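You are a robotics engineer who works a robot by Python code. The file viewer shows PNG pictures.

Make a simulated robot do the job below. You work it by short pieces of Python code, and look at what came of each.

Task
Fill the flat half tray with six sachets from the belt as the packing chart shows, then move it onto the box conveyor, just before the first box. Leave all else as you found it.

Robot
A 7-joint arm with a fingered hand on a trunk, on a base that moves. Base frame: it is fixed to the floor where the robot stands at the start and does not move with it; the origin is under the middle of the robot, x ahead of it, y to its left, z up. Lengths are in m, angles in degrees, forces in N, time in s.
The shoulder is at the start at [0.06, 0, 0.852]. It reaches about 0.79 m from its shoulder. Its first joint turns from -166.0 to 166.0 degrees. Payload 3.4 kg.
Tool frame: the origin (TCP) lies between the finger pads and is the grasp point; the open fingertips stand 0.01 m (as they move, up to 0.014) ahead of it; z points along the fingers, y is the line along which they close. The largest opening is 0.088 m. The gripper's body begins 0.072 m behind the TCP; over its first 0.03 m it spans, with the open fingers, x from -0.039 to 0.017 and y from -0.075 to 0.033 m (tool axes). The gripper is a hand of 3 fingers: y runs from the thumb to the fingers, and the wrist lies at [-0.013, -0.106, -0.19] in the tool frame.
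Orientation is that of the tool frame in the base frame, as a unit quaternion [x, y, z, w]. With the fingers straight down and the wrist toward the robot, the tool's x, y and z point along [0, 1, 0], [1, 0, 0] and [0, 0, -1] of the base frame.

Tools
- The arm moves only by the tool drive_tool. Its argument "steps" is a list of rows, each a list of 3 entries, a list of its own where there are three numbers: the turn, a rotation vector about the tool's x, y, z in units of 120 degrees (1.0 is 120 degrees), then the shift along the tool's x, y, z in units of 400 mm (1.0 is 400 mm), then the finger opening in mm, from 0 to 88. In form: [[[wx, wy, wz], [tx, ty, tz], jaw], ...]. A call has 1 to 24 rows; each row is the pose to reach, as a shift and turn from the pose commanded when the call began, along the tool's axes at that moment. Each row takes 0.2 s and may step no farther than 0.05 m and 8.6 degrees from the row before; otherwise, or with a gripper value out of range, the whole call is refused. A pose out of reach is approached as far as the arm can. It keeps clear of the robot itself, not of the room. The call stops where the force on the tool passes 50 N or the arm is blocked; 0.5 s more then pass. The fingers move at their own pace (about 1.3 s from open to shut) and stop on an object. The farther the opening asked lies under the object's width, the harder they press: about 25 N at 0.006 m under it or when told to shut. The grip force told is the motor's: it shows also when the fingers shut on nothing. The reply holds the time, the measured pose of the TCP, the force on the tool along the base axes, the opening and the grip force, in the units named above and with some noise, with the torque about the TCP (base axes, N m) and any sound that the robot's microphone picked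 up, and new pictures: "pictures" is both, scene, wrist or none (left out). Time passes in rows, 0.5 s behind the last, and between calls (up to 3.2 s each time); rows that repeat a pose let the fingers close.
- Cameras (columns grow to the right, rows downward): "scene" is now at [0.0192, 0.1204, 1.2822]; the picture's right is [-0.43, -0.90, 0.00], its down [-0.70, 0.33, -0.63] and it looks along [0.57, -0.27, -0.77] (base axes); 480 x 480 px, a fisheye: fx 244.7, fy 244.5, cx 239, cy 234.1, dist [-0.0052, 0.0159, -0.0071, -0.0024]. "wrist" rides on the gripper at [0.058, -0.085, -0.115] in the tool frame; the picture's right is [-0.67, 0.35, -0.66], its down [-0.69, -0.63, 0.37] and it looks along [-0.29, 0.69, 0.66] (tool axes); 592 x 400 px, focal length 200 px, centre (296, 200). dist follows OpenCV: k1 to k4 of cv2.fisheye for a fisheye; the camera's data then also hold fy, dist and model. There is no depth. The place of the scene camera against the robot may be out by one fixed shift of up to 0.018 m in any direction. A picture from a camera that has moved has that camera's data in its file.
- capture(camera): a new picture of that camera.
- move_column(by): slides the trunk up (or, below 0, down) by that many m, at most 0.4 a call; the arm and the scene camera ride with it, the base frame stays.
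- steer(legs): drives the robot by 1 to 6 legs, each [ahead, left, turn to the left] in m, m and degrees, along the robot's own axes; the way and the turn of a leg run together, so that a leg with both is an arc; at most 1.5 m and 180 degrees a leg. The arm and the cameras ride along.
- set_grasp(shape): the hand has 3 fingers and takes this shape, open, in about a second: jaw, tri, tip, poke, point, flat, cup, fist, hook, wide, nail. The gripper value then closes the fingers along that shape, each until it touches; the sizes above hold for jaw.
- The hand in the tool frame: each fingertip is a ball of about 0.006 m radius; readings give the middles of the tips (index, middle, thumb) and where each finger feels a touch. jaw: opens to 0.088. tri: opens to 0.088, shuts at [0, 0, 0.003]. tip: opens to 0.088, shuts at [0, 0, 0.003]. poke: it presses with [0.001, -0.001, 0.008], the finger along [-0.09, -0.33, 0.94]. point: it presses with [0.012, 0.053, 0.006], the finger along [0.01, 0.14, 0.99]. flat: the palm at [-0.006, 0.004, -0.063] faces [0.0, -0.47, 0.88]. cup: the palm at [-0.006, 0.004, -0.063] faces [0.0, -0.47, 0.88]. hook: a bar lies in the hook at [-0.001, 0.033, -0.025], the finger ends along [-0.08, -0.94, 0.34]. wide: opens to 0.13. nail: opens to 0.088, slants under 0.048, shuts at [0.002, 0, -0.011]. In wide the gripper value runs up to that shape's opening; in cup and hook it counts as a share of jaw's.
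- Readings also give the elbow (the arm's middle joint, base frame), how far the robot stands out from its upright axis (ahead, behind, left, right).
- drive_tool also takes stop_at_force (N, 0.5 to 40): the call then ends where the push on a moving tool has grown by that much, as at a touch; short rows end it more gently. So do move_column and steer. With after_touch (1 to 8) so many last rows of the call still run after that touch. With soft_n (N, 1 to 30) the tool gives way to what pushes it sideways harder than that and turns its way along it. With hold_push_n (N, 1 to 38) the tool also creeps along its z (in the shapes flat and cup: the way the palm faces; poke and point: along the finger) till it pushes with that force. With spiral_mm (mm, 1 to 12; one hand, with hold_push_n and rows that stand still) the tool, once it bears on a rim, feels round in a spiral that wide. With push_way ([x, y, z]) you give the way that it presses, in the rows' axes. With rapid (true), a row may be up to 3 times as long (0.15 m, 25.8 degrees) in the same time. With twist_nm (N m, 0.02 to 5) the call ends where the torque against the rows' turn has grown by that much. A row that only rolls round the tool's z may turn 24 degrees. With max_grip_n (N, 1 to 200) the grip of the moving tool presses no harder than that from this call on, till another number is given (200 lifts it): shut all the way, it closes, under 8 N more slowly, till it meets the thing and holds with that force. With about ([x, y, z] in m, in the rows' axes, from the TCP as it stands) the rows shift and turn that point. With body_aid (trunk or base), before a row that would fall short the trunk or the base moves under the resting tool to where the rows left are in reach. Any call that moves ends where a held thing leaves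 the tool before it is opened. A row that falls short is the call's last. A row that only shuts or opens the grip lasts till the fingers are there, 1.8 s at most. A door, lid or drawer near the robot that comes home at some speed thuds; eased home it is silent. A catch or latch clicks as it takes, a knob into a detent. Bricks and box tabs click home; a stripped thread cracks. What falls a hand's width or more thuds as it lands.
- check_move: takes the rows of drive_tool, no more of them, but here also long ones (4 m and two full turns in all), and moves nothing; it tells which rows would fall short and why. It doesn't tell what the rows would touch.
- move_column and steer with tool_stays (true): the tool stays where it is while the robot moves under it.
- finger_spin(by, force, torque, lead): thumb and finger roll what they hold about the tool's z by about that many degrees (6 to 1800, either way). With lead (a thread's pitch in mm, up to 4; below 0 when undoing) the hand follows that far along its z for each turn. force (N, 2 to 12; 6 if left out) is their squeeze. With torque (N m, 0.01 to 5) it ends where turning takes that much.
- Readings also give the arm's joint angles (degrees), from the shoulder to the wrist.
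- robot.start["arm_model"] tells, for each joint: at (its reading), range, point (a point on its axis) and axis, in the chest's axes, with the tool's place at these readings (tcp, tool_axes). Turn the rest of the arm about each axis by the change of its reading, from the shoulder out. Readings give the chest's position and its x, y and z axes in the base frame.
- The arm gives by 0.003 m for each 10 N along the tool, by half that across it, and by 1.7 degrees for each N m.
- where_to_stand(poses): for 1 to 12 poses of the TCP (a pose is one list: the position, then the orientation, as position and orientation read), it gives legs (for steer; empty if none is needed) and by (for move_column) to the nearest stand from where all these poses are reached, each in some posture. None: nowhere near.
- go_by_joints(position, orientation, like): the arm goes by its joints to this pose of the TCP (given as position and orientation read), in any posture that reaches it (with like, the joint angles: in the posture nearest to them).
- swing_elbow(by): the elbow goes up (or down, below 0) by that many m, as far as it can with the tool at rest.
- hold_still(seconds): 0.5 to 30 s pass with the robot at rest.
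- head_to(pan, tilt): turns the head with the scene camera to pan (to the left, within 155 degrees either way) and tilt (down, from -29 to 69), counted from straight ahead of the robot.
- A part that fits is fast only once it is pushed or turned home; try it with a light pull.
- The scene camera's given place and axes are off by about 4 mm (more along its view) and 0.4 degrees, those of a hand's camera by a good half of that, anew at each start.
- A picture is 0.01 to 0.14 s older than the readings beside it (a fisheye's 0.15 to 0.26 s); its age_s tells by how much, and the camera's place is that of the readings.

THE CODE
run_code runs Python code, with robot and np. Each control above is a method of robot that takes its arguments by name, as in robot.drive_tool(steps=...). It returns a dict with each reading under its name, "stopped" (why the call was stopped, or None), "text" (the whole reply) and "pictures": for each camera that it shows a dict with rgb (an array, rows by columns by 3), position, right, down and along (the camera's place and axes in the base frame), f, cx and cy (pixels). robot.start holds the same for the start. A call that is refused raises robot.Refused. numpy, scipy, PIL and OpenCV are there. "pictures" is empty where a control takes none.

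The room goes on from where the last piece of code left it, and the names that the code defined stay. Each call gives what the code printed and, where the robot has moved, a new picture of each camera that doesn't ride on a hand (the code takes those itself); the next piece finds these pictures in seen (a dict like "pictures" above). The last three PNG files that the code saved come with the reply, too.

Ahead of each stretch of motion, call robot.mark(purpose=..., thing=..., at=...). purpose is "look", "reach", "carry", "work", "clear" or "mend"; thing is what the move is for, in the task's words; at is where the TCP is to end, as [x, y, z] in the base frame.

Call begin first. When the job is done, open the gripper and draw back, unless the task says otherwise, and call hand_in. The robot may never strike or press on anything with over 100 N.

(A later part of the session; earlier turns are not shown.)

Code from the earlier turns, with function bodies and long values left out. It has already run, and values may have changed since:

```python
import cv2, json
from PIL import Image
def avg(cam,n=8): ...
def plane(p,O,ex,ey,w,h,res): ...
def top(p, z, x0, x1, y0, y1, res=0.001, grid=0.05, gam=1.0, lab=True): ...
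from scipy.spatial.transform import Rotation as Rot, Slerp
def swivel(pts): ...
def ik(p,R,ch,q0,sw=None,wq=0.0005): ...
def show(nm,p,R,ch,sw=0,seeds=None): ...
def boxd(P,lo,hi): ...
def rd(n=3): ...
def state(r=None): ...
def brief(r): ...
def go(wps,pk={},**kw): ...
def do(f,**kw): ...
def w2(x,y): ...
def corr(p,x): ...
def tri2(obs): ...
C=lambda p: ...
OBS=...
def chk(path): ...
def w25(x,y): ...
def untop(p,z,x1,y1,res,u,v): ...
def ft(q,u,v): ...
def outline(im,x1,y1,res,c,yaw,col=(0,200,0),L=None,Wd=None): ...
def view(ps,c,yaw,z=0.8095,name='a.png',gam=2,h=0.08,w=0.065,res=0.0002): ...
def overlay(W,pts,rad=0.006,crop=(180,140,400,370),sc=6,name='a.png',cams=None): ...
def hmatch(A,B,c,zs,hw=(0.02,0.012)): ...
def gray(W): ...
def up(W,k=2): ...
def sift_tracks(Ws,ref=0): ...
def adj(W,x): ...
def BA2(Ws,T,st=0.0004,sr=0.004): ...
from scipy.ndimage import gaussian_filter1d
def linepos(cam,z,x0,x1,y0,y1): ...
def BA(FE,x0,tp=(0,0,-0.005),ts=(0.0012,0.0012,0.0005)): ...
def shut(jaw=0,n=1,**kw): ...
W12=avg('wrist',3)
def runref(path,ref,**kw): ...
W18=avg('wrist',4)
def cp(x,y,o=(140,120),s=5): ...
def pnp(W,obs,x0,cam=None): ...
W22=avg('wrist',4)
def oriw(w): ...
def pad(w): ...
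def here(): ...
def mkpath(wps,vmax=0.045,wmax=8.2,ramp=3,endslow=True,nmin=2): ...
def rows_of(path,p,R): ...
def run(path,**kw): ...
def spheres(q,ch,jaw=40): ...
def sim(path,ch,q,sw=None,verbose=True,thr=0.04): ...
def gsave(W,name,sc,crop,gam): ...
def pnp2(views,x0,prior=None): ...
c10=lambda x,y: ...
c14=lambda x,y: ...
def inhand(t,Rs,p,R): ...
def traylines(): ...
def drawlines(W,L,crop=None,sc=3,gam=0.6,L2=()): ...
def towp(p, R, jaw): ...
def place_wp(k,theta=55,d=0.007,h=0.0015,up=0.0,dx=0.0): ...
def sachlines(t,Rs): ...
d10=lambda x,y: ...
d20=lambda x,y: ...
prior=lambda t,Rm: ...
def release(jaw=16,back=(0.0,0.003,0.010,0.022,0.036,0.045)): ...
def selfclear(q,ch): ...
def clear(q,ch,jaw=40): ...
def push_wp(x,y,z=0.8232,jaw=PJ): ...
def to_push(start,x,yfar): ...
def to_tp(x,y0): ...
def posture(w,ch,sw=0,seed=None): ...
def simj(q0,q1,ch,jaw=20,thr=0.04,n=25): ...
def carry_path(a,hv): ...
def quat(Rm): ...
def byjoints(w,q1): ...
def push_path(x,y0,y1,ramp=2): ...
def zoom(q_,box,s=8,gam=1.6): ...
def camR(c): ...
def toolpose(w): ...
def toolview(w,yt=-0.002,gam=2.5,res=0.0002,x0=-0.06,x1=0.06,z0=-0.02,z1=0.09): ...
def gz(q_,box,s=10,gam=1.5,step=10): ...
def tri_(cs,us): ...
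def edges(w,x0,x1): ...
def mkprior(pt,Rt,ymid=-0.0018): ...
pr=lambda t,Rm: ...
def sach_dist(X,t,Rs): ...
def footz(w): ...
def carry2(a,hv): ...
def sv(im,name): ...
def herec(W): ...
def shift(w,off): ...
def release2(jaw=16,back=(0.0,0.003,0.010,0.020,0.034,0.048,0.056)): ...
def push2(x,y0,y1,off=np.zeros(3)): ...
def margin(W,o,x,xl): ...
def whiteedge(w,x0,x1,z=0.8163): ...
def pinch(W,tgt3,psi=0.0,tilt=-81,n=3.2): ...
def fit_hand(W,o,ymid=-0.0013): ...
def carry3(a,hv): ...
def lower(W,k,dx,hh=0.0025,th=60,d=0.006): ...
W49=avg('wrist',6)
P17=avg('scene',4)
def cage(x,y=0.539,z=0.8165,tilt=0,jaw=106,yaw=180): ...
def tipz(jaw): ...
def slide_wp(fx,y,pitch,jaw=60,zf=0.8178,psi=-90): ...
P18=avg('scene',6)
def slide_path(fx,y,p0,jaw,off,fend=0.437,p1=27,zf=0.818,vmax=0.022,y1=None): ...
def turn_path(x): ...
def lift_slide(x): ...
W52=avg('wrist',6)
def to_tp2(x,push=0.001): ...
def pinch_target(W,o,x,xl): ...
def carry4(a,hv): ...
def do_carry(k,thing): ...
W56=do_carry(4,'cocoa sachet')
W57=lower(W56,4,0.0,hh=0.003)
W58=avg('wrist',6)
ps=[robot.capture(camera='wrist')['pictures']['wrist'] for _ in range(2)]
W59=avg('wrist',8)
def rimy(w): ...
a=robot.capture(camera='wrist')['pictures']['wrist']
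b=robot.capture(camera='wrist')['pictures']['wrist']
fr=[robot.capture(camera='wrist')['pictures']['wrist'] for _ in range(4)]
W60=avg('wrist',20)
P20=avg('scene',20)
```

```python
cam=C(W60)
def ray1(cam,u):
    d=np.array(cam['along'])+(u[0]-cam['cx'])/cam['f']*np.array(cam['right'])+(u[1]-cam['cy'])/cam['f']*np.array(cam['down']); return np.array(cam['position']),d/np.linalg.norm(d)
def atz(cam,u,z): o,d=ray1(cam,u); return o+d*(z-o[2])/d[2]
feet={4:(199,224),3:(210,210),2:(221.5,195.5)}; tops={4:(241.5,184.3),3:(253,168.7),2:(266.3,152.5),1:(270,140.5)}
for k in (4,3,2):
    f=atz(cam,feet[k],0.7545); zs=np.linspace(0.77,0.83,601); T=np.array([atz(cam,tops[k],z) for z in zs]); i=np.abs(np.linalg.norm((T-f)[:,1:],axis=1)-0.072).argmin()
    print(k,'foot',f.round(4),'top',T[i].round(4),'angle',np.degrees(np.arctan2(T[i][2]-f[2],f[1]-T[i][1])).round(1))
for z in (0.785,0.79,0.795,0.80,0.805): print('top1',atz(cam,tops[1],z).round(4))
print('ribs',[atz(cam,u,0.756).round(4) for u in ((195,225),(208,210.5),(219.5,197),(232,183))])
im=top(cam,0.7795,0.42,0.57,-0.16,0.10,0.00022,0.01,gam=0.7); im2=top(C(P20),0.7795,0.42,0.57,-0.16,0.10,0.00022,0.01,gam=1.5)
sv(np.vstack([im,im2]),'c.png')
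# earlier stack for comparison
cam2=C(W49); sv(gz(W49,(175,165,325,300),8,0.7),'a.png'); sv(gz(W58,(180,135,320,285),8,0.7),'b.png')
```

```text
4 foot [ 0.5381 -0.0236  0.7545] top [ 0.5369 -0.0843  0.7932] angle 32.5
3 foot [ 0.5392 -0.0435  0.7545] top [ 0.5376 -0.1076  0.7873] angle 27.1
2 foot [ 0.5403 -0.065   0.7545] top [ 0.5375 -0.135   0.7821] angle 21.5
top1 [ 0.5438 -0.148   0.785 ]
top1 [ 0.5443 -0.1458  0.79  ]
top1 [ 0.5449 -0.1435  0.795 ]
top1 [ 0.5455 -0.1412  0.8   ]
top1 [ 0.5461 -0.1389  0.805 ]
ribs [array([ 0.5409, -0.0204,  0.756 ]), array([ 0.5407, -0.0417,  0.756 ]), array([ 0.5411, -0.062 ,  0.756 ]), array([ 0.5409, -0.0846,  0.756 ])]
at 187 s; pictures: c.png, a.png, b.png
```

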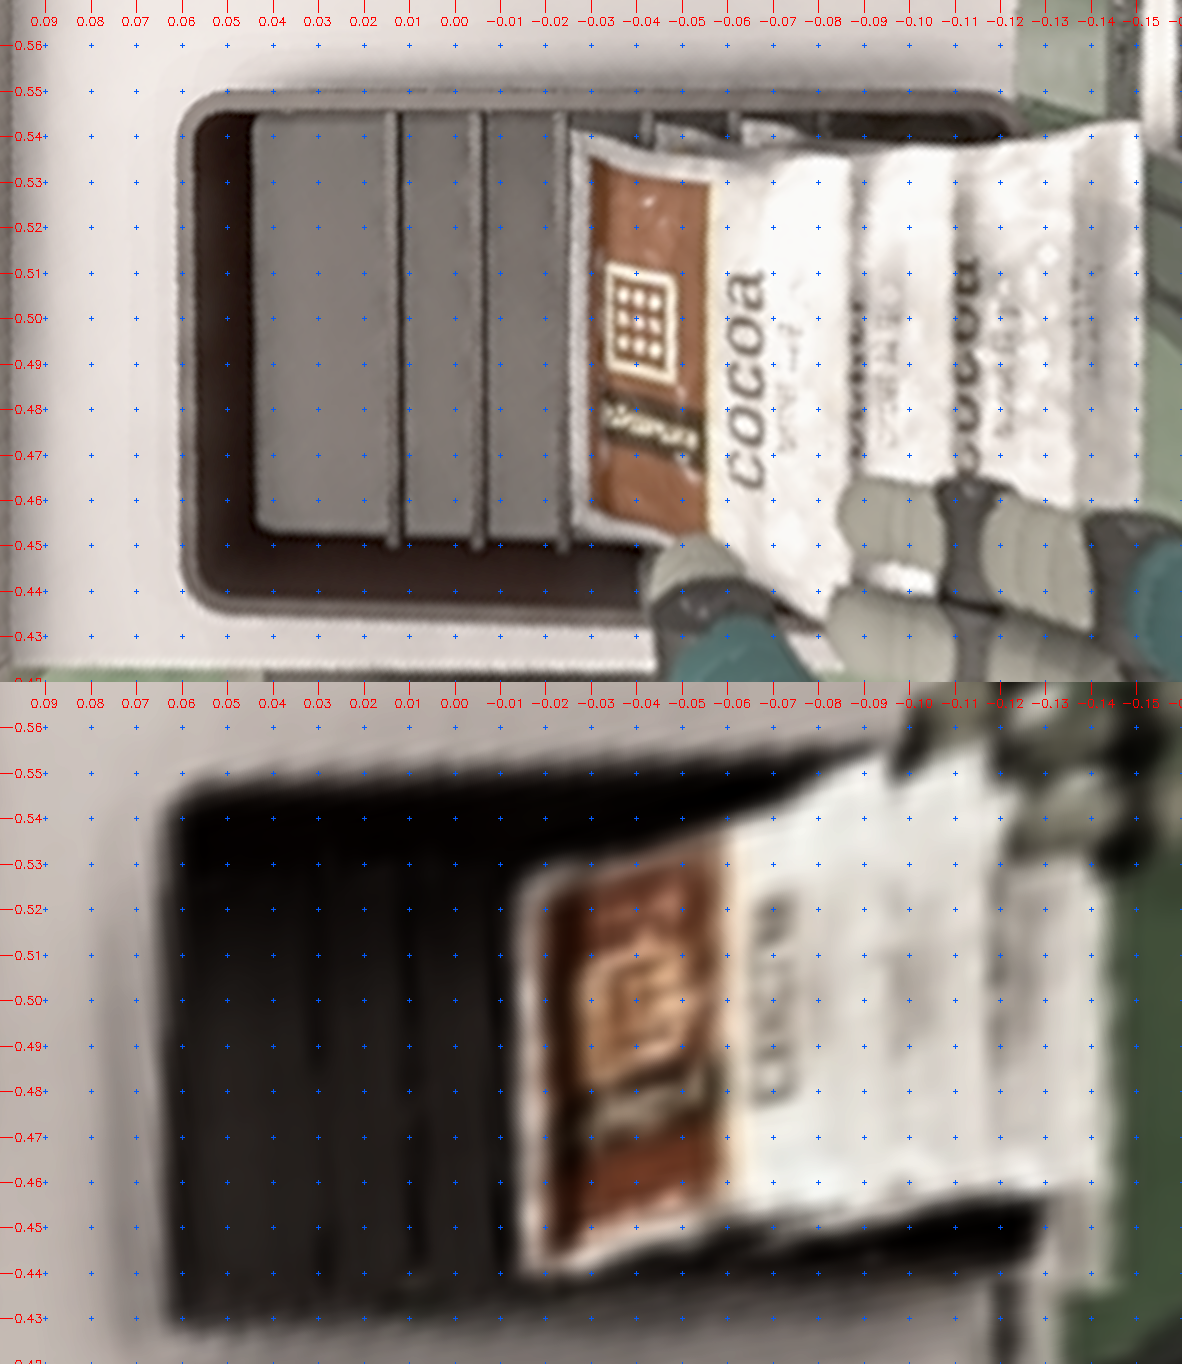

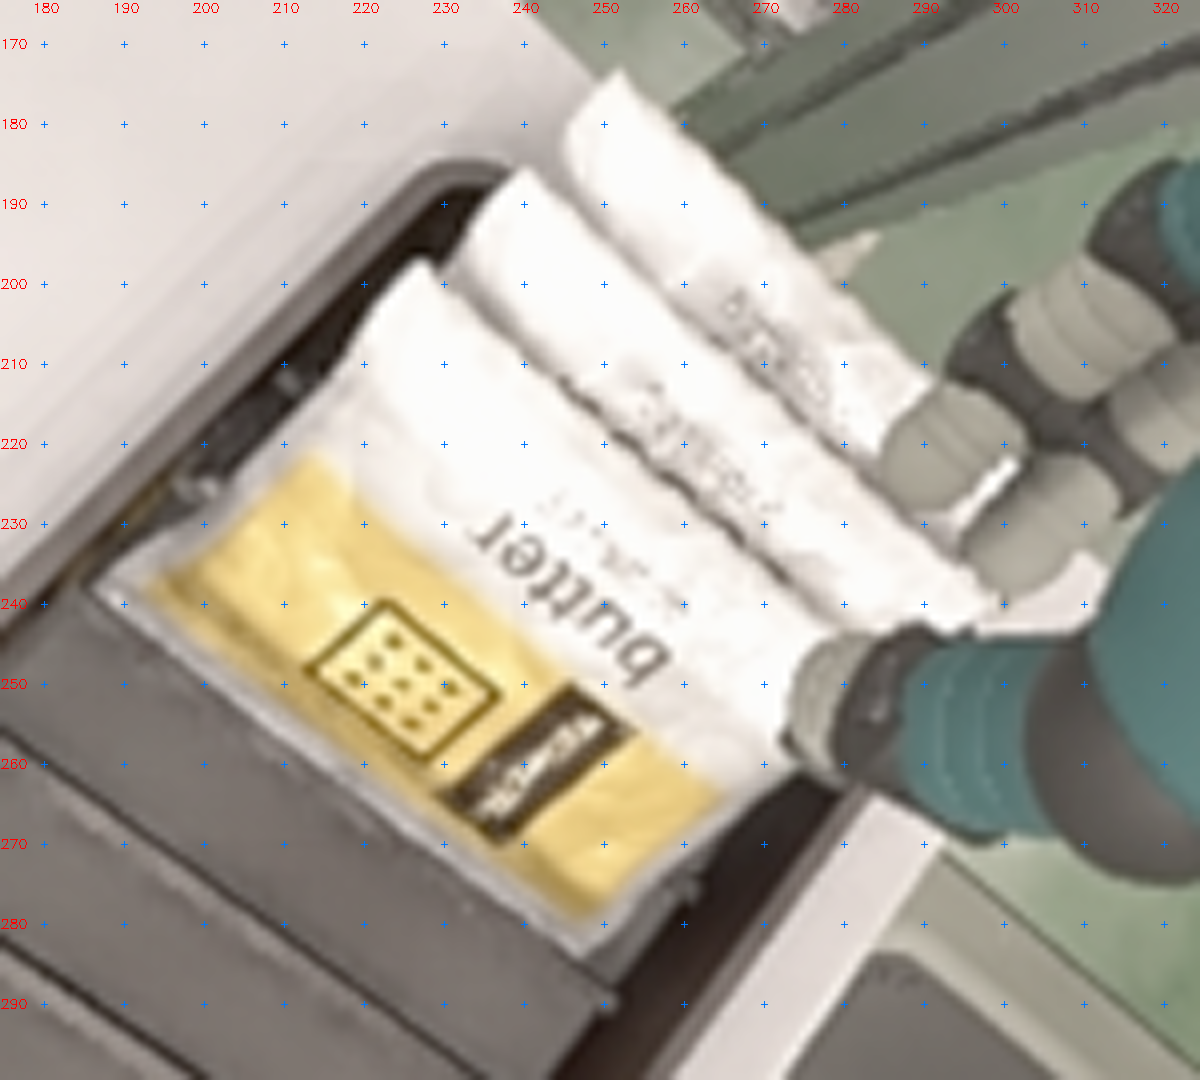

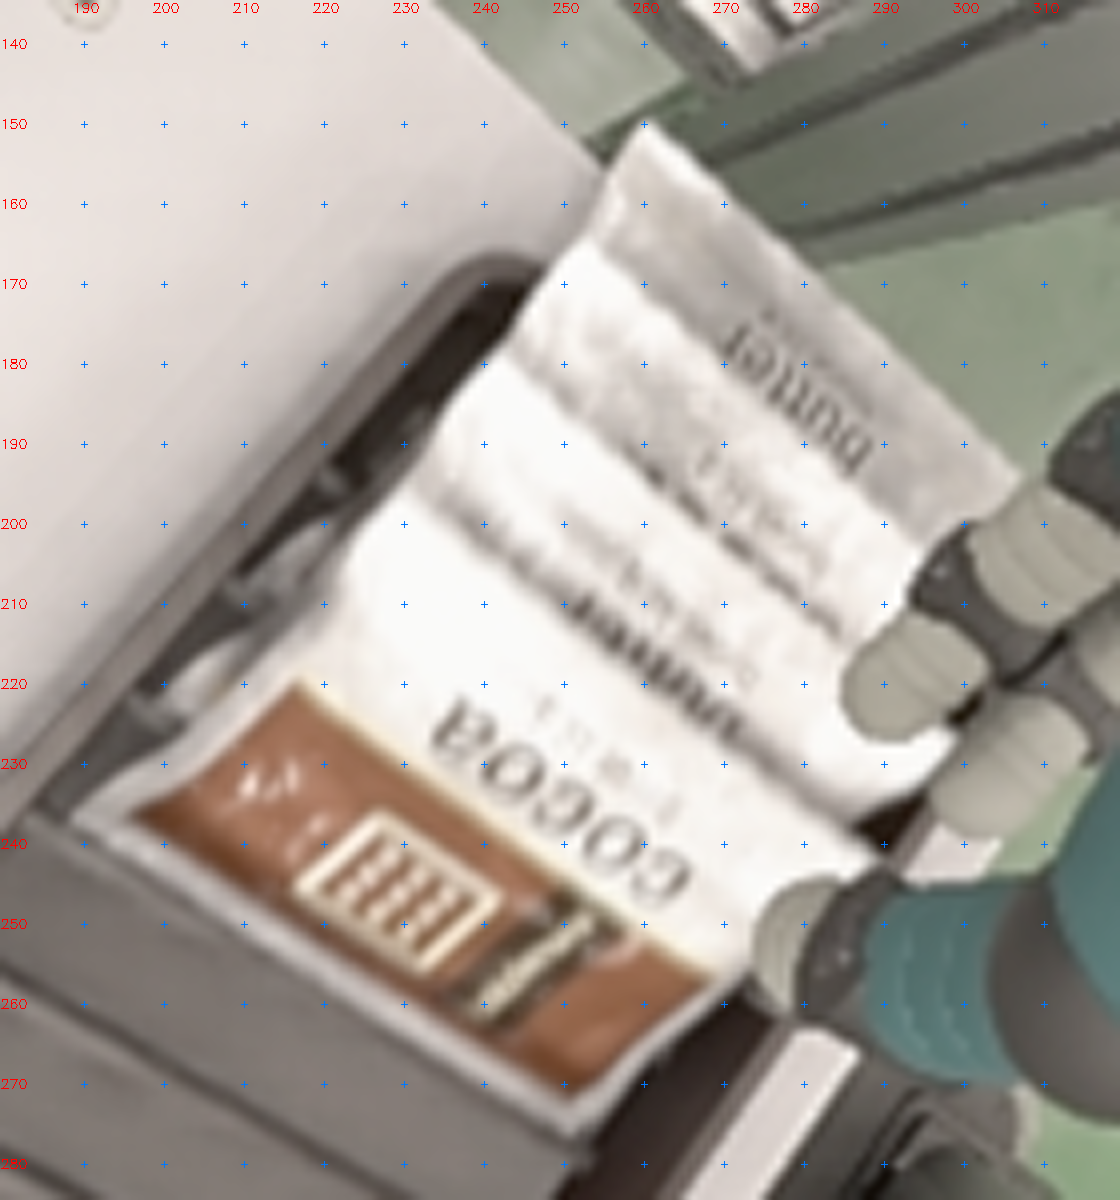

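```python
o60={'y1':(260,261.3),'y2':(276,246),'y3':(206,223.7),'y4':(227.5,208),'c3':(241.5,184.3),'l2':(237.3,224.3),'l3':(253,236.3),'l1':(226.3,234),'l4':(242.5,245),'c2':(199,224),'c1':(260.5,265.5)}
t4,Rs4=pnp2([(C(W60),o60,1)],np.array([0.492,-0.05,0.775,-0.7,0,0.])); print('free',t4,Rot.from_matrix(Rs4).as_euler('xyz',degrees=True),t4+Rs4@[0,0.036,0])
t4,Rs4=pnp2([(C(W60),o60,1)],np.array([0.492,-0.05,0.775,-0.7,0,0.]),pr); print('floor',t4,Rot.from_matrix(Rs4).as_euler('xyz',degrees=True),t4+Rs4@[0,0.036,0])
o49={'y1':(247.5,279.5),'y2':(266,264),'y3':(192.5,238.3),'y4':(213.5,220.7),'c3':(227,196.5),'l2':(222.5,239),'l3':(237.5,251.3),'l1':(212.3,248.5),'l4':(227.5,260.5),'c2':(185.5,238.3),'c1':(247.5,284)}
t3,Rs3=pnp2([(C(W49),o49,1)],np.array([0.492,-0.05,0.775,-0.7,0,0.]),pr); print('#3 before',t3,Rot.from_matrix(Rs3).as_euler('xyz',degrees=True),t3+Rs3@[0,0.036,0])
sv(np.vstack([top(C(P_),0.7795,0.40,0.58,-0.17,0.14,0.00028,0.01,gam=1.3) for P_ in (P18,P20)]),'a.png')
print(C(P18)['position'],C(P20)['position'],C(P17)['position'])
```

```text
res [ 0.2  0.4  3.3  0.4 -0.8  0.2  1.2 -0.7 -0.3  0.2 -0.1  0.8 -1.2 -0.6  0.6  0.1 -1.2 -0.7  0.6  0.3 -0.4 -0.5]
free [ 0.4914 -0.0542  0.7796] [-35.2206  -0.7129  -0.0359] [ 0.4917 -0.0248  0.7589]
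res [-0.2  0.3  2.5  0.1 -0.2  0.3  1.3 -0.6 -0.5  0.7 -0.2  0.6 -1.6 -0.9  0.8 -0.  -1.4 -1.   1.3  0.5 -0.8 -0.5  0.3  0.1]
floor [ 0.4901 -0.0542  0.7744] [-34.1778   0.1214  -0.3323] [ 0.4902 -0.0244  0.7542]
res [-0.   0.8  0.1 -0.7 -0.6 -0.4  0.6 -0.1 -0.6  1.2 -0.   0.2 -0.1 -0.4  0.2  0.2 -0.5 -0.5  1.  -0.   0.   0.2 -0.1  0.2]
#3 before [ 0.4917 -0.0535  0.7756] [-36.6264  -0.1854  -0.1986] [ 0.4918 -0.0246  0.7541]
[0.1656 0.2576 1.3533] [0.1648 0.2576 1.3535] [-0.0034  0.2573  1.3533]
at 187 s; pictures: a.png
```

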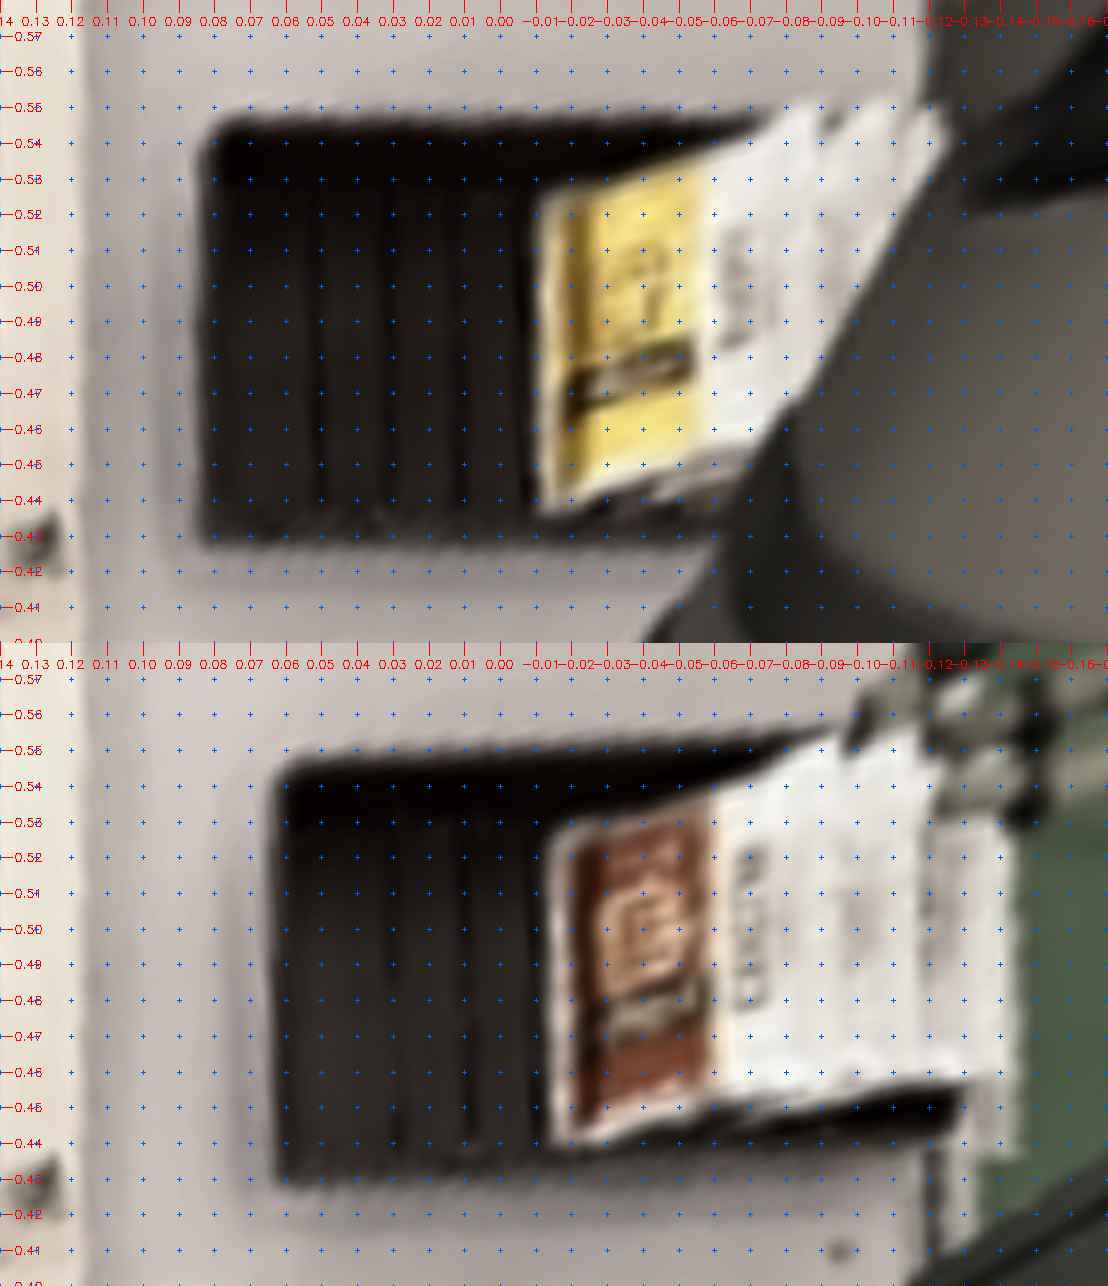

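```python
names=['W28','W39','W40','W41','W47','W48','W49','W56','W57','W58']
ims=[]
for n in names+['ps0','W60']:
    w_=ps[0] if n=='ps0' else globals()[n]
    im=top(C(w_),0.80,0.47,0.56,-0.16,-0.03,0.00033,0.01,gam=1.6); cv2.putText(im,n,(60,260),0,0.8,(0,160,0),2); ims.append(im); print(n,C(w_)['position'].round(3))
sv(np.vstack([np.hstack(ims[i:i+3]) for i in range(0,12,3)]),'a.png')
sv(gz(P20,(385,290,425,345),20,1.8,5),'b.png')
```

```text
W28 [ 0.552 -0.134  1.013]
W39 [ 0.549 -0.043  0.985]
W40 [ 0.545 -0.043  0.95 ]
W41 [ 0.54  -0.066  1.021]
W47 [ 0.545 -0.021  0.981]
W48 [ 0.543 -0.021  0.946]
W49 [ 0.54  -0.043  1.02 ]
W56 [ 0.562 -0.013  0.977]
W57 [ 0.567 -0.02   0.94 ]
W58 [ 0.57  -0.045  1.012]
ps0 [ 0.57  -0.045  1.012]
W60 [ 0.57  -0.045  1.012]
at 187 s; pictures: a.png, b.png
```

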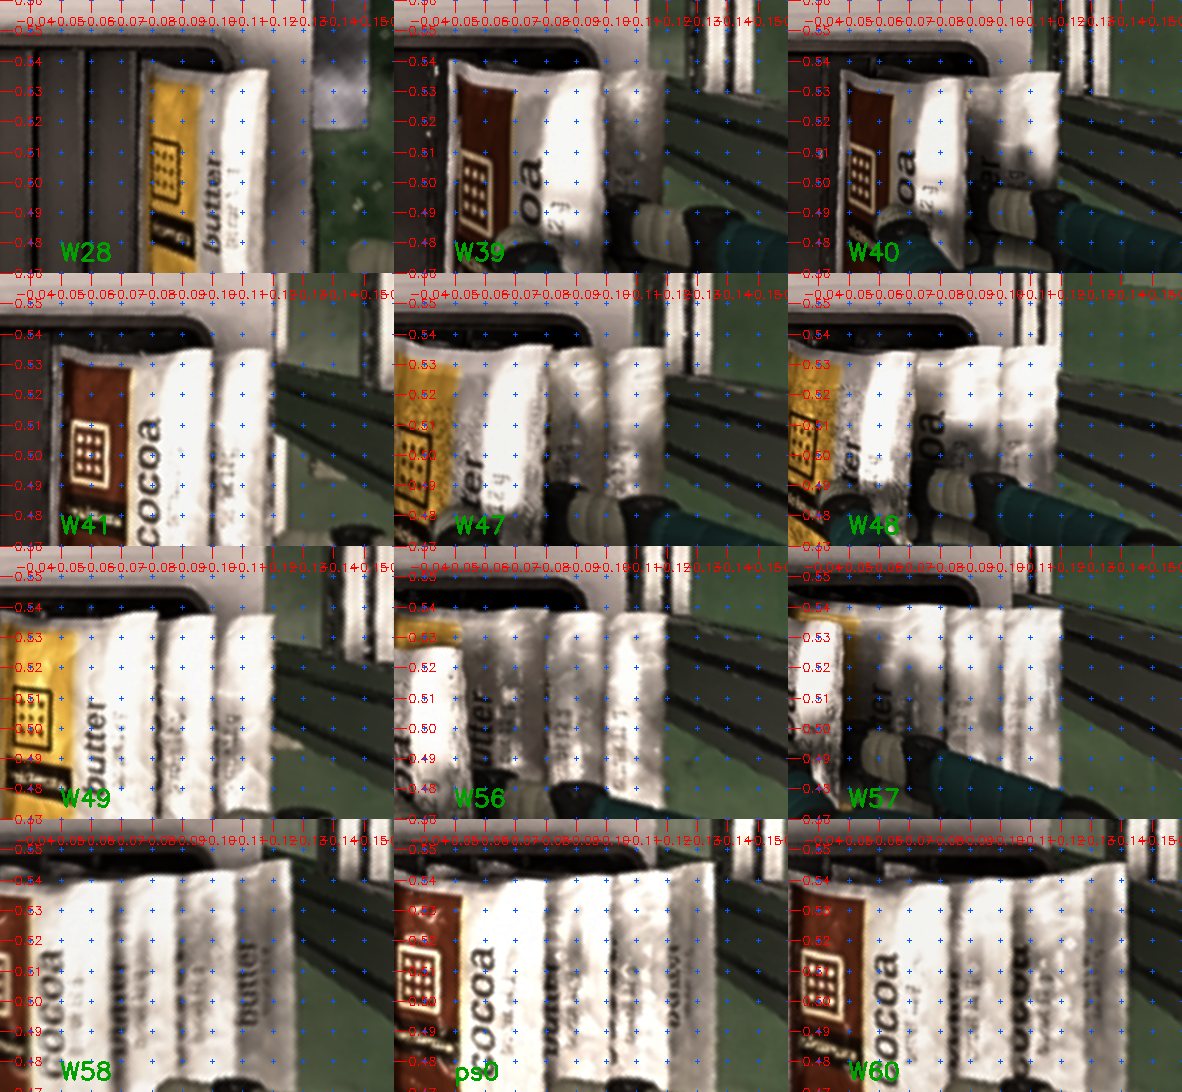

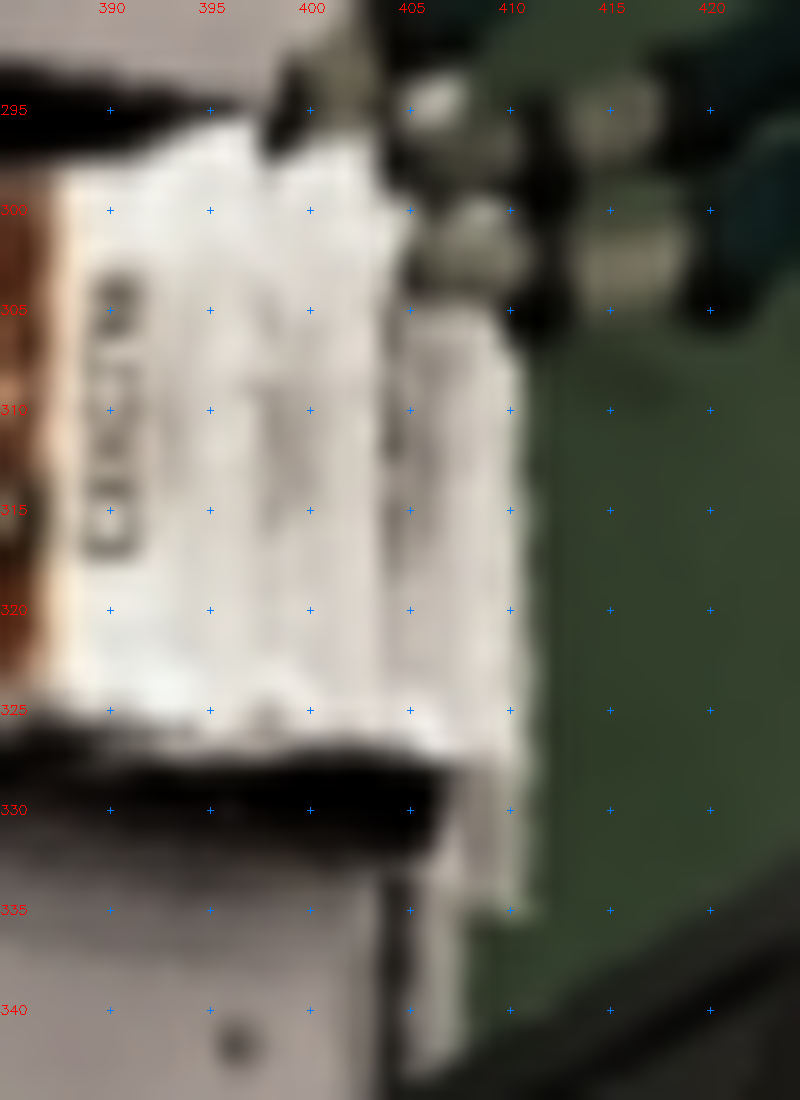

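```python
def sideview(w,xt,gam=0.8,res=0.0003,y0=-0.09,y1=0.09,z0=-0.09,z1=0.02):
    pt,Rt=toolpose(w)
    im=plane(C(w),pt+Rt@[xt,y0,z0],Rt[:,1],Rt[:,2],y1-y0,z1-z0,res)
    im=np.ascontiguousarray((255*(im/255.)**gam).astype(np.uint8))
    for z in np.arange(z0,z1,0.01):
        v=int(round((z-z0)/res)); cv2.putText(im,'%d'%round(z*1000),(2,v+4),0,0.35,(255,0,0),1)
        for y in np.arange(y0,y1,0.01): cv2.drawMarker(im,(int(round((y-y0)/res)),v),(0,90,255),cv2.MARKER_CROSS,5,1)
    for y in np.arange(y0,y1,0.02): cv2.putText(im,'%d'%round(y*1000),(int(round((y-y0)/res))-8,im.shape[0]-4),0,0.35,(255,0,0),1)
    return im
sv(np.vstack([np.hstack([sideview(W57,0.005),sideview(W60,0.005)]),np.hstack([sideview(W52,0.005),sideview(W18,0.005)]),np.hstack([sideview(W12,0.005),sideview(W22,0.005)])]),'a.png')
sv(np.vstack([top(C(P_),0.75,0.33,0.72,-0.22,0.40,0.0006,0.02,gam=0.9) for P_ in (P17,P20)]),'b.png')
sv(zoom(P20,(180,160,480,420),4,0.8),'c.png')
```

```text
at 187 s; pictures: a.png, b.png, c.png
```

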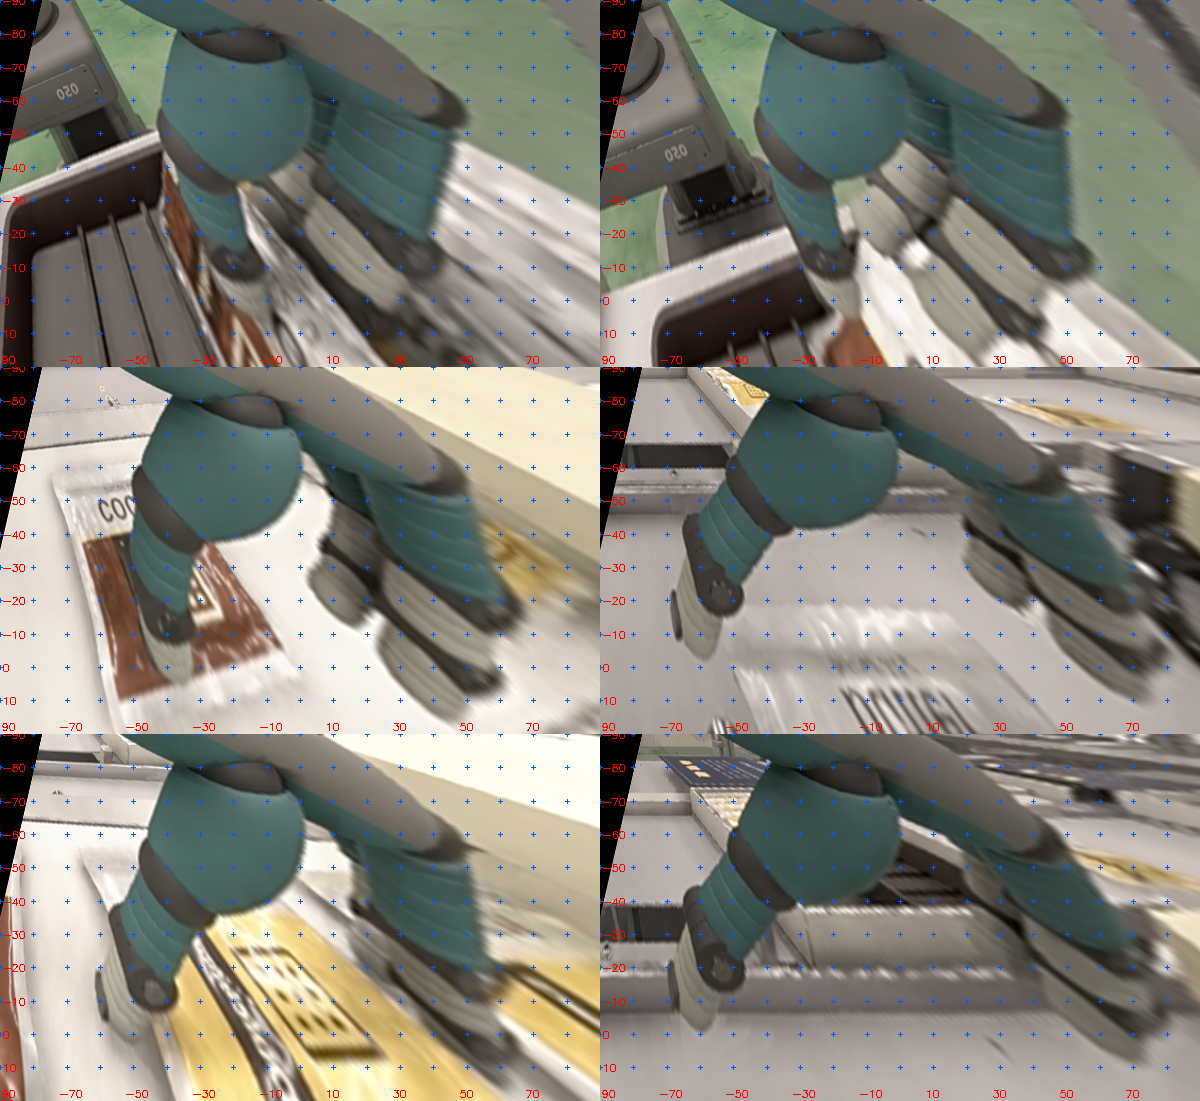

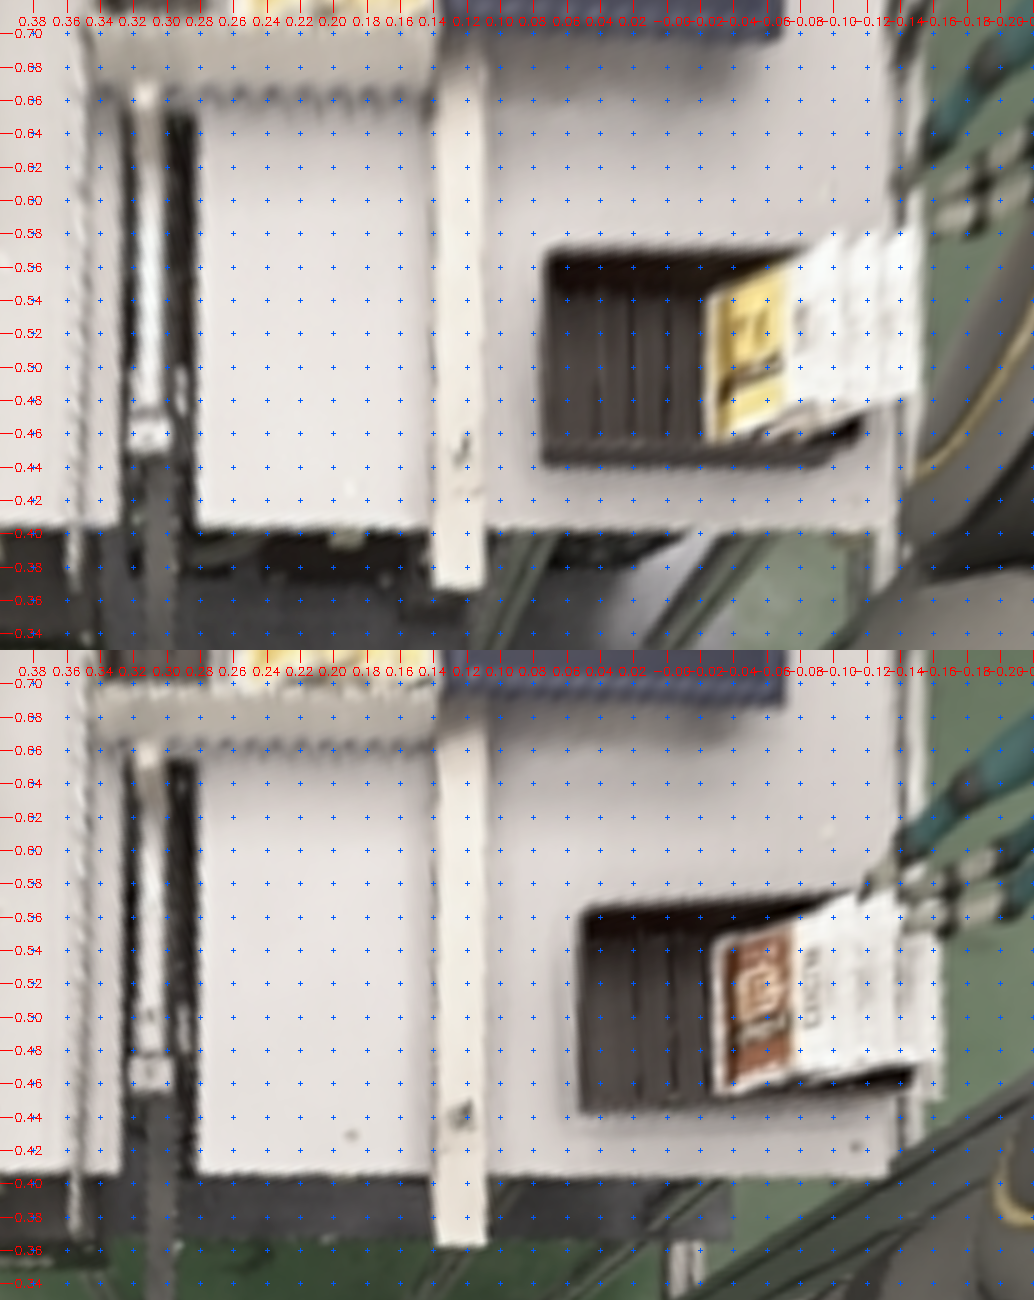

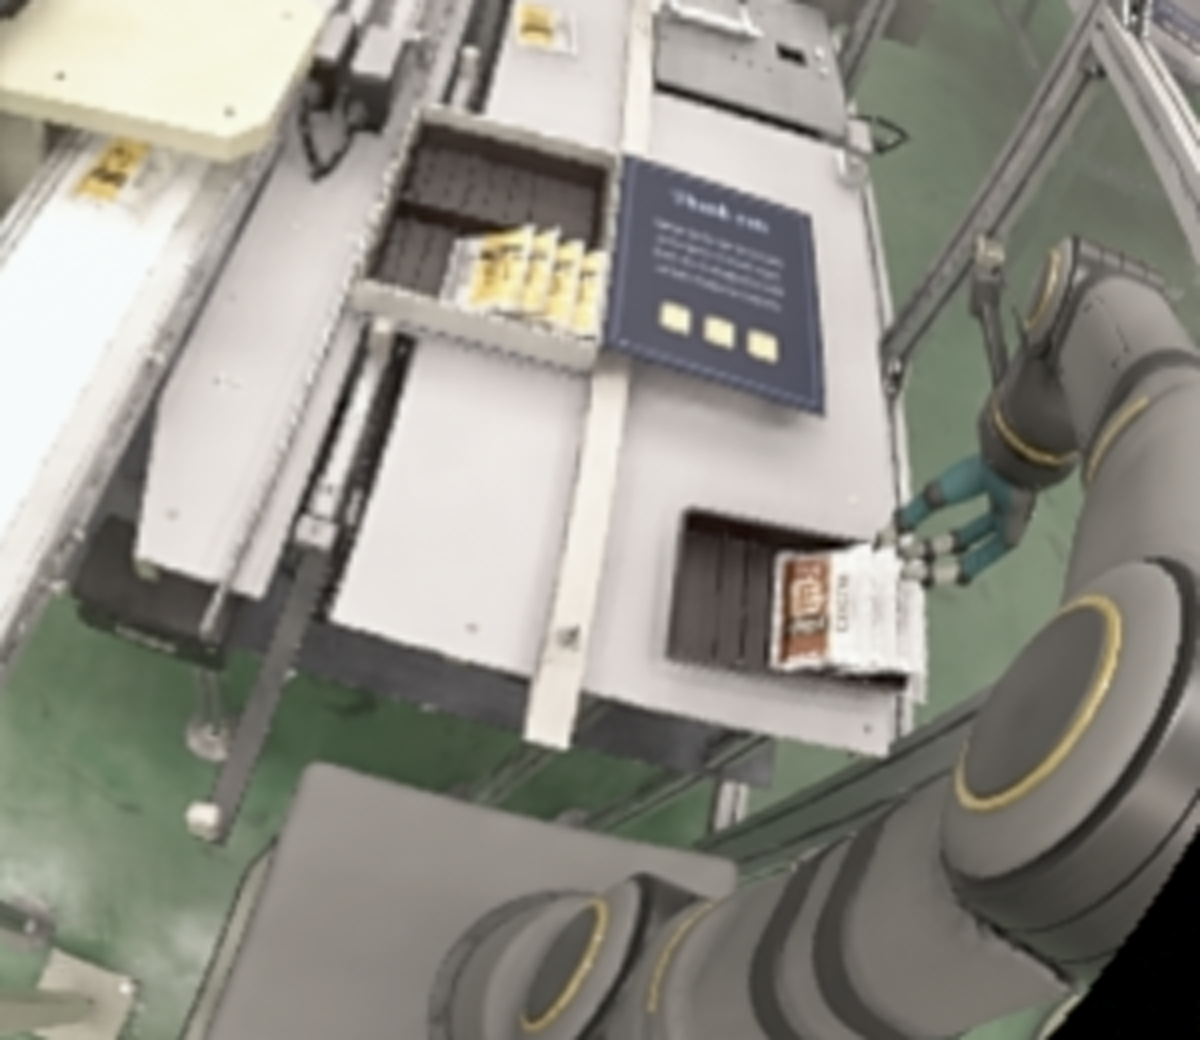

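```python
a_=top(C(W60),0.775,0.40,0.72,-0.17,0.17,0.0004,0.01,gam=1.3); sv(a_,'a.png')
b_=top(C(W60),0.75,0.40,0.72,-0.19,0.17,0.0004,0.01,gam=1.3); sv(b_,'b.png')
Image.fromarray(W60['rgb']).resize((1184,800),Image.BICUBIC).save('c.png')
```

```text
at 187 s; pictures: a.png, b.png, c.png
```

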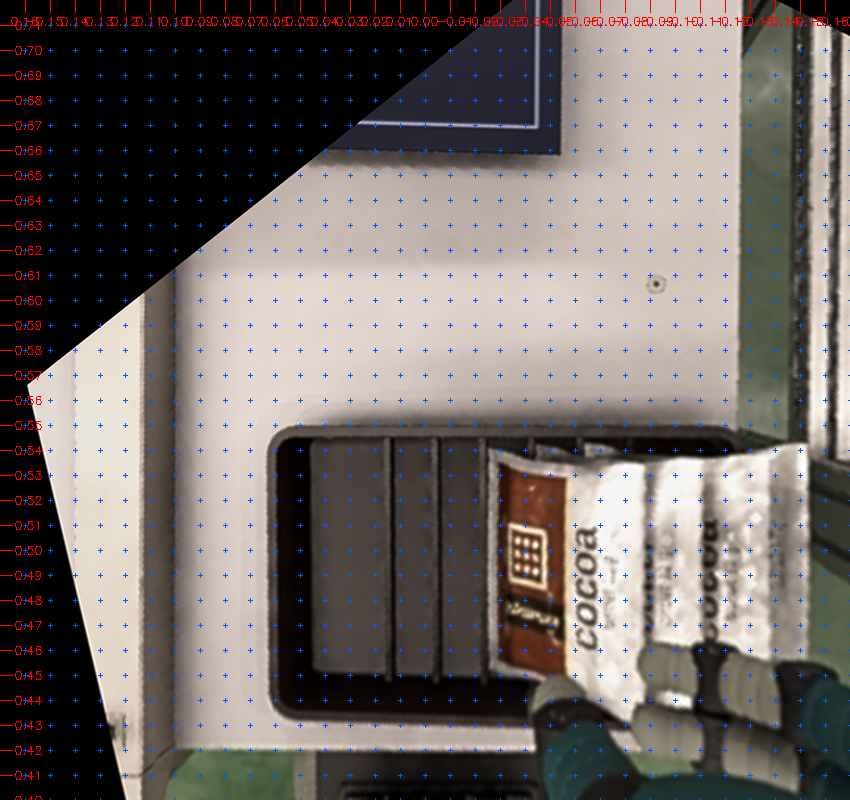

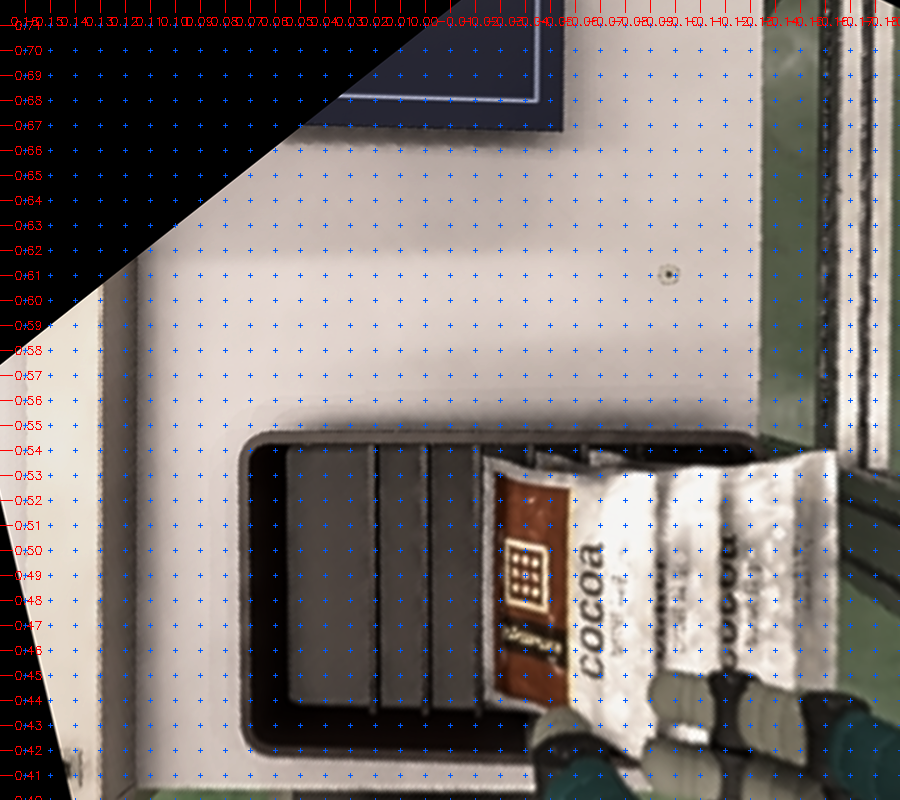

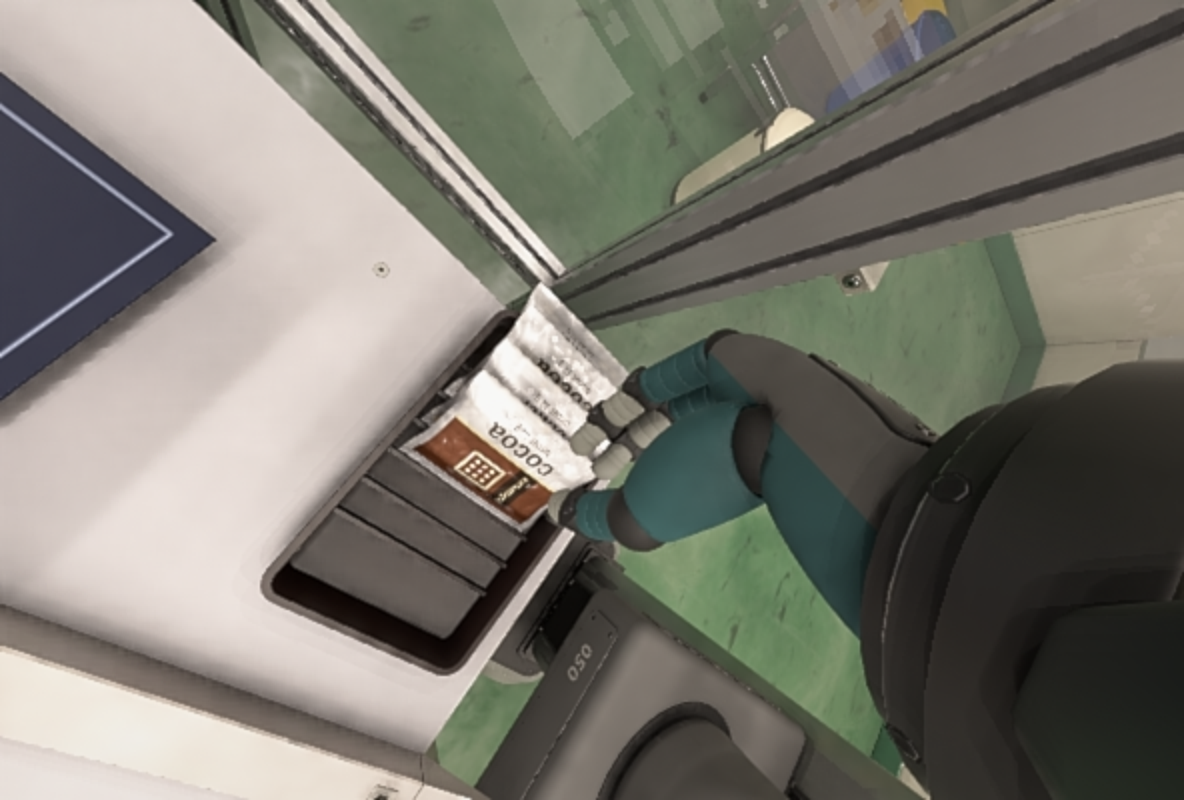

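```python
OBS['tray']=([0.43,-0.16,0.7],[0.55,-0.025,0.80]); OBS['box']=([0.651,-0.06,0.7],[0.92,0.35,0.80]); OBS['rail']=([0.358,0.1145,0.7],[2,0.142,0.775])
p,R,ch,q=state(); h,off=herec(W60); print(h,off)
h=np.array(towp(p,R,6),float); print(h)
T_=lambda x,y,z=0.774: shift([x,y,z,-90,-28,6,0],off)
pa=mkpath([h,T_(0.52,0.012,0.842),T_(0.5285,0.035,0.80),T_(0.529,0.036)],vmax=0.03,ramp=2)
pb=mkpath([T_(0.529,0.036),T_(0.533,0.041),T_(0.548,0.080),T_(0.562,0.093),T_(0.596,0.094)],vmax=0.008,ramp=2)
print(len(pa),len(pb)); q2=sim(np.vstack([pa,pb]),ch,q,thr=0.03)
def arc_wp(a,c0=(0.494,-0.126),Rr=0.08,back=0.0527,z=0.7607,jaw=36,tilt=0):
    # a: turn in degrees (clockwise); pusher behind the +x end
    ar=np.radians(a); c=np.array([c0[0]-Rr*np.sin(ar),c0[1]+Rr*(1-np.cos(ar))]); d=np.array([-np.cos(ar),np.sin(ar)])
    t=c-d*(back+0.0045); return [t[0],t[1],z,-90+np.degrees(np.arctan2(0.009,jaw/1000+0.013)),tilt,jaw,-a]
pc=mkpath([pb[-1],T_(0.594,0.088,0.81),[0.575,-0.03,0.85,-85,-14,20,0],arc_wp(0,z=0.80,back=0.06),arc_wp(0,back=0.06)]); q3=sim(pc,ch,q2,thr=0.03)
pd=np.array([arc_wp(a) for a in np.linspace(0,90,13)]); q4=sim(pd,ch,q3,thr=0.03); print(np.round(pd[[0,6,12]],3))
for bx in (-0.12,-0.17):
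    ch3=(bx,0.08,0.921,0)
    for seed in ([20,10,-20,120,60,40,100.],[20,10,-20,120,0,-40,170.],[20,10,-20,120,-120,40,-60.],[20,10,-20,120,170,40,0.]):
        w=[0.397,-0.047,0.757,-90,-81,34,-90]
        q_,e,ea,pts=ik(np.array(w[:3]),oriw(w),ch3,np.array(seed),0,0.0001); print(bx,q_.round(),round(e,4),{k:round(float(v[0]),3) for k,v in clear(q_,ch3,34).items() if v[0]<0.04})
```

```text
[   0.4936   -0.0633    0.8717 -101.6135  -27.8861   16.        6.0597] [-0.0008  0.0005 -0.0015]
[   0.4936   -0.0633    0.8717 -101.6135  -27.8861    6.        6.0597]
7 14
 rows 21 bad 0 qend [ -2.  20.   1. 108. -12.  53. 100.] qmin [ -2.  -2. -12. 108. -12.  47.  74.] qmax [ 13.  20.   1. 124. -10.  69. 101.] maxstep [2. 3. 2. 3. 1. 5. 4.] elbow [0.32 0.08 1.15]
  near: {'table': (0.007, 'tip'), 'rail': (0.002, 'thumb'), 'tray': (0.007, 'pip')}
 rows 10 bad 0 qend [  5.  19. -14. 120. -53.  36. 105.] qmin [ -2.   8. -14. 106. -53.  36.  89.] qmax [  6.  20.   1. 120. -11.  61. 105.] maxstep [2. 4. 3. 3. 9. 7. 6.] elbow [0.31 0.06 1.16]
  near: {'table': (0.0, 'thumb'), 'rail': (0.01, 'thumb'), 'tray': (-0.003, 'tip')}
 rows 13 bad 0 qend [  7.  21. -20. 118. -15.  74. 150.] qmin [  5.  17. -20. 117. -54.  35. 105.] qmax [  7.  21. -14. 121. -15.  74. 150.] maxstep [0. 1. 1. 2. 4. 4. 4.] elbow [0.31 0.05 1.15]
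  near: {'table': (0.0, 'tip'), 'tray': (-0.006, 'tip')}
[[  0.551  -0.126   0.761 -79.592   0.     36.     -0.   ]
 [  0.478  -0.143   0.761 -79.592   0.     36.    -45.   ]
 [  0.414  -0.103   0.761 -79.592   0.     36.    -90.   ]]
-0.12 [ 22.  22.  -0. 129. 132.  20.  31.] 0.0 {'table': 0.005, 'tray': 0.02}
-0.12 [ 56.  27.  36. 130. -20. -13. 172.] 0.0 {'table': 0.005, 'tray': 0.02}
-0.12 [  71.   34.   51.  129. -164.   12.  -51.] 0.0001 {'table': 0.005, 'tray': 0.02}
-0.12 [ 22.  22.  -0. 129. 132.  20.  31.] 0.0 {'table': 0.005, 'tray': 0.02}
-0.17 [ 19.  29.  -0. 118. 125.  16.  40.] 0.0 {'table': 0.005, 'tray': 0.02}
-0.17 [ 45.  32.  29. 118. -17.  -8. 172.] 0.0 {'table': 0.005, 'tray': 0.02}
-0.17 [  54.   36.   39.  118. -164.    8.  -45.] 0.0 {'table': 0.005, 'tray': 0.02}
-0.17 [ 19.  29.  -0. 118. 125.  16.  40.] 0.0 {'table': 0.005, 'tray': 0.02}
at 187 s; pictures: none, as the robot has not moved
```

```python
pa=mkpath([h,T_(0.518,0.012,0.842),T_(0.5255,0.0325,0.80),T_(0.526,0.0335)],vmax=0.026,ramp=2)
pb=mkpath([T_(0.526,0.0335),T_(0.533,0.041),T_(0.548,0.080),T_(0.562,0.0925),T_(0.596,0.0935)],vmax=0.008,ramp=2)
path=np.vstack([pa,pb]); print(len(path)); assert len(path)<=24
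t_=chk(path)['text']; assert 'every row' in t_
robot.mark(purpose='mend',thing='flat half tray',at=[0.596,0.0935,0.774])
r=run(path); print(r['text'][-400:])
W61=robot.capture(camera='wrist')['pictures']['wrist']; P21=robot.capture(camera='scene')['pictures']['scene']
sv(top(C(P21),0.756,0.38,0.70,-0.19,0.17,0.0004,0.02,gam=1.2),'a.png')
Image.fromarray(W61['rgb']).resize((1184,800),Image.BICUBIC).save('c.png')
```

```text
23
check: every row is in reach
fingertips at the last pose, as now bent (base frame): [[0.6, 0.084, 0.762], [0.585, 0.083, 0.762], [0.595, 0.109, 0.776]]
t 192.3 pos [0.5946, 0.095, 0.7702] q [0.97, 0.001, -0.004, -0.242] F [0.5, 1.0, -0.2] w 0.0046 gf 0.1 stopped None
   joints [0.1, 20.7, 3.3, 107.5, -12.6, 53.4, 100.4] elbow [0.3179, 0.0808, 1.1553] chest [0.1346, 0.0804, 0.9207] base [0.1338, 0.0797, 0.1]
   >> joints allow a turn about the tool's z of: [110.0, -50.0]
07.5, -12.6, 53.4, 100.4]
elbow: [0.3179, 0.0808, 1.1553]
joints allow a turn about the tool's z of: [110.0, -50.0]
trunk travel left (down, up): [-0.395, 0.195]
robot x, y, heading: [0.1338, 0.0797, 0.1]
stands out: [0.538, 0.278, 0.274, 0.273]
chest position: [0.1346, 0.0804, 0.9207]
chest axes: [[1.0, -0.0015, 0.0002], [0.0015, 1.0, -0.0006], [-0.0002, 0.0006, 1.0]]
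head pan, tilt: [20.0, 49.9]
at 193 s; pictures: scene, a.png, c.png
```

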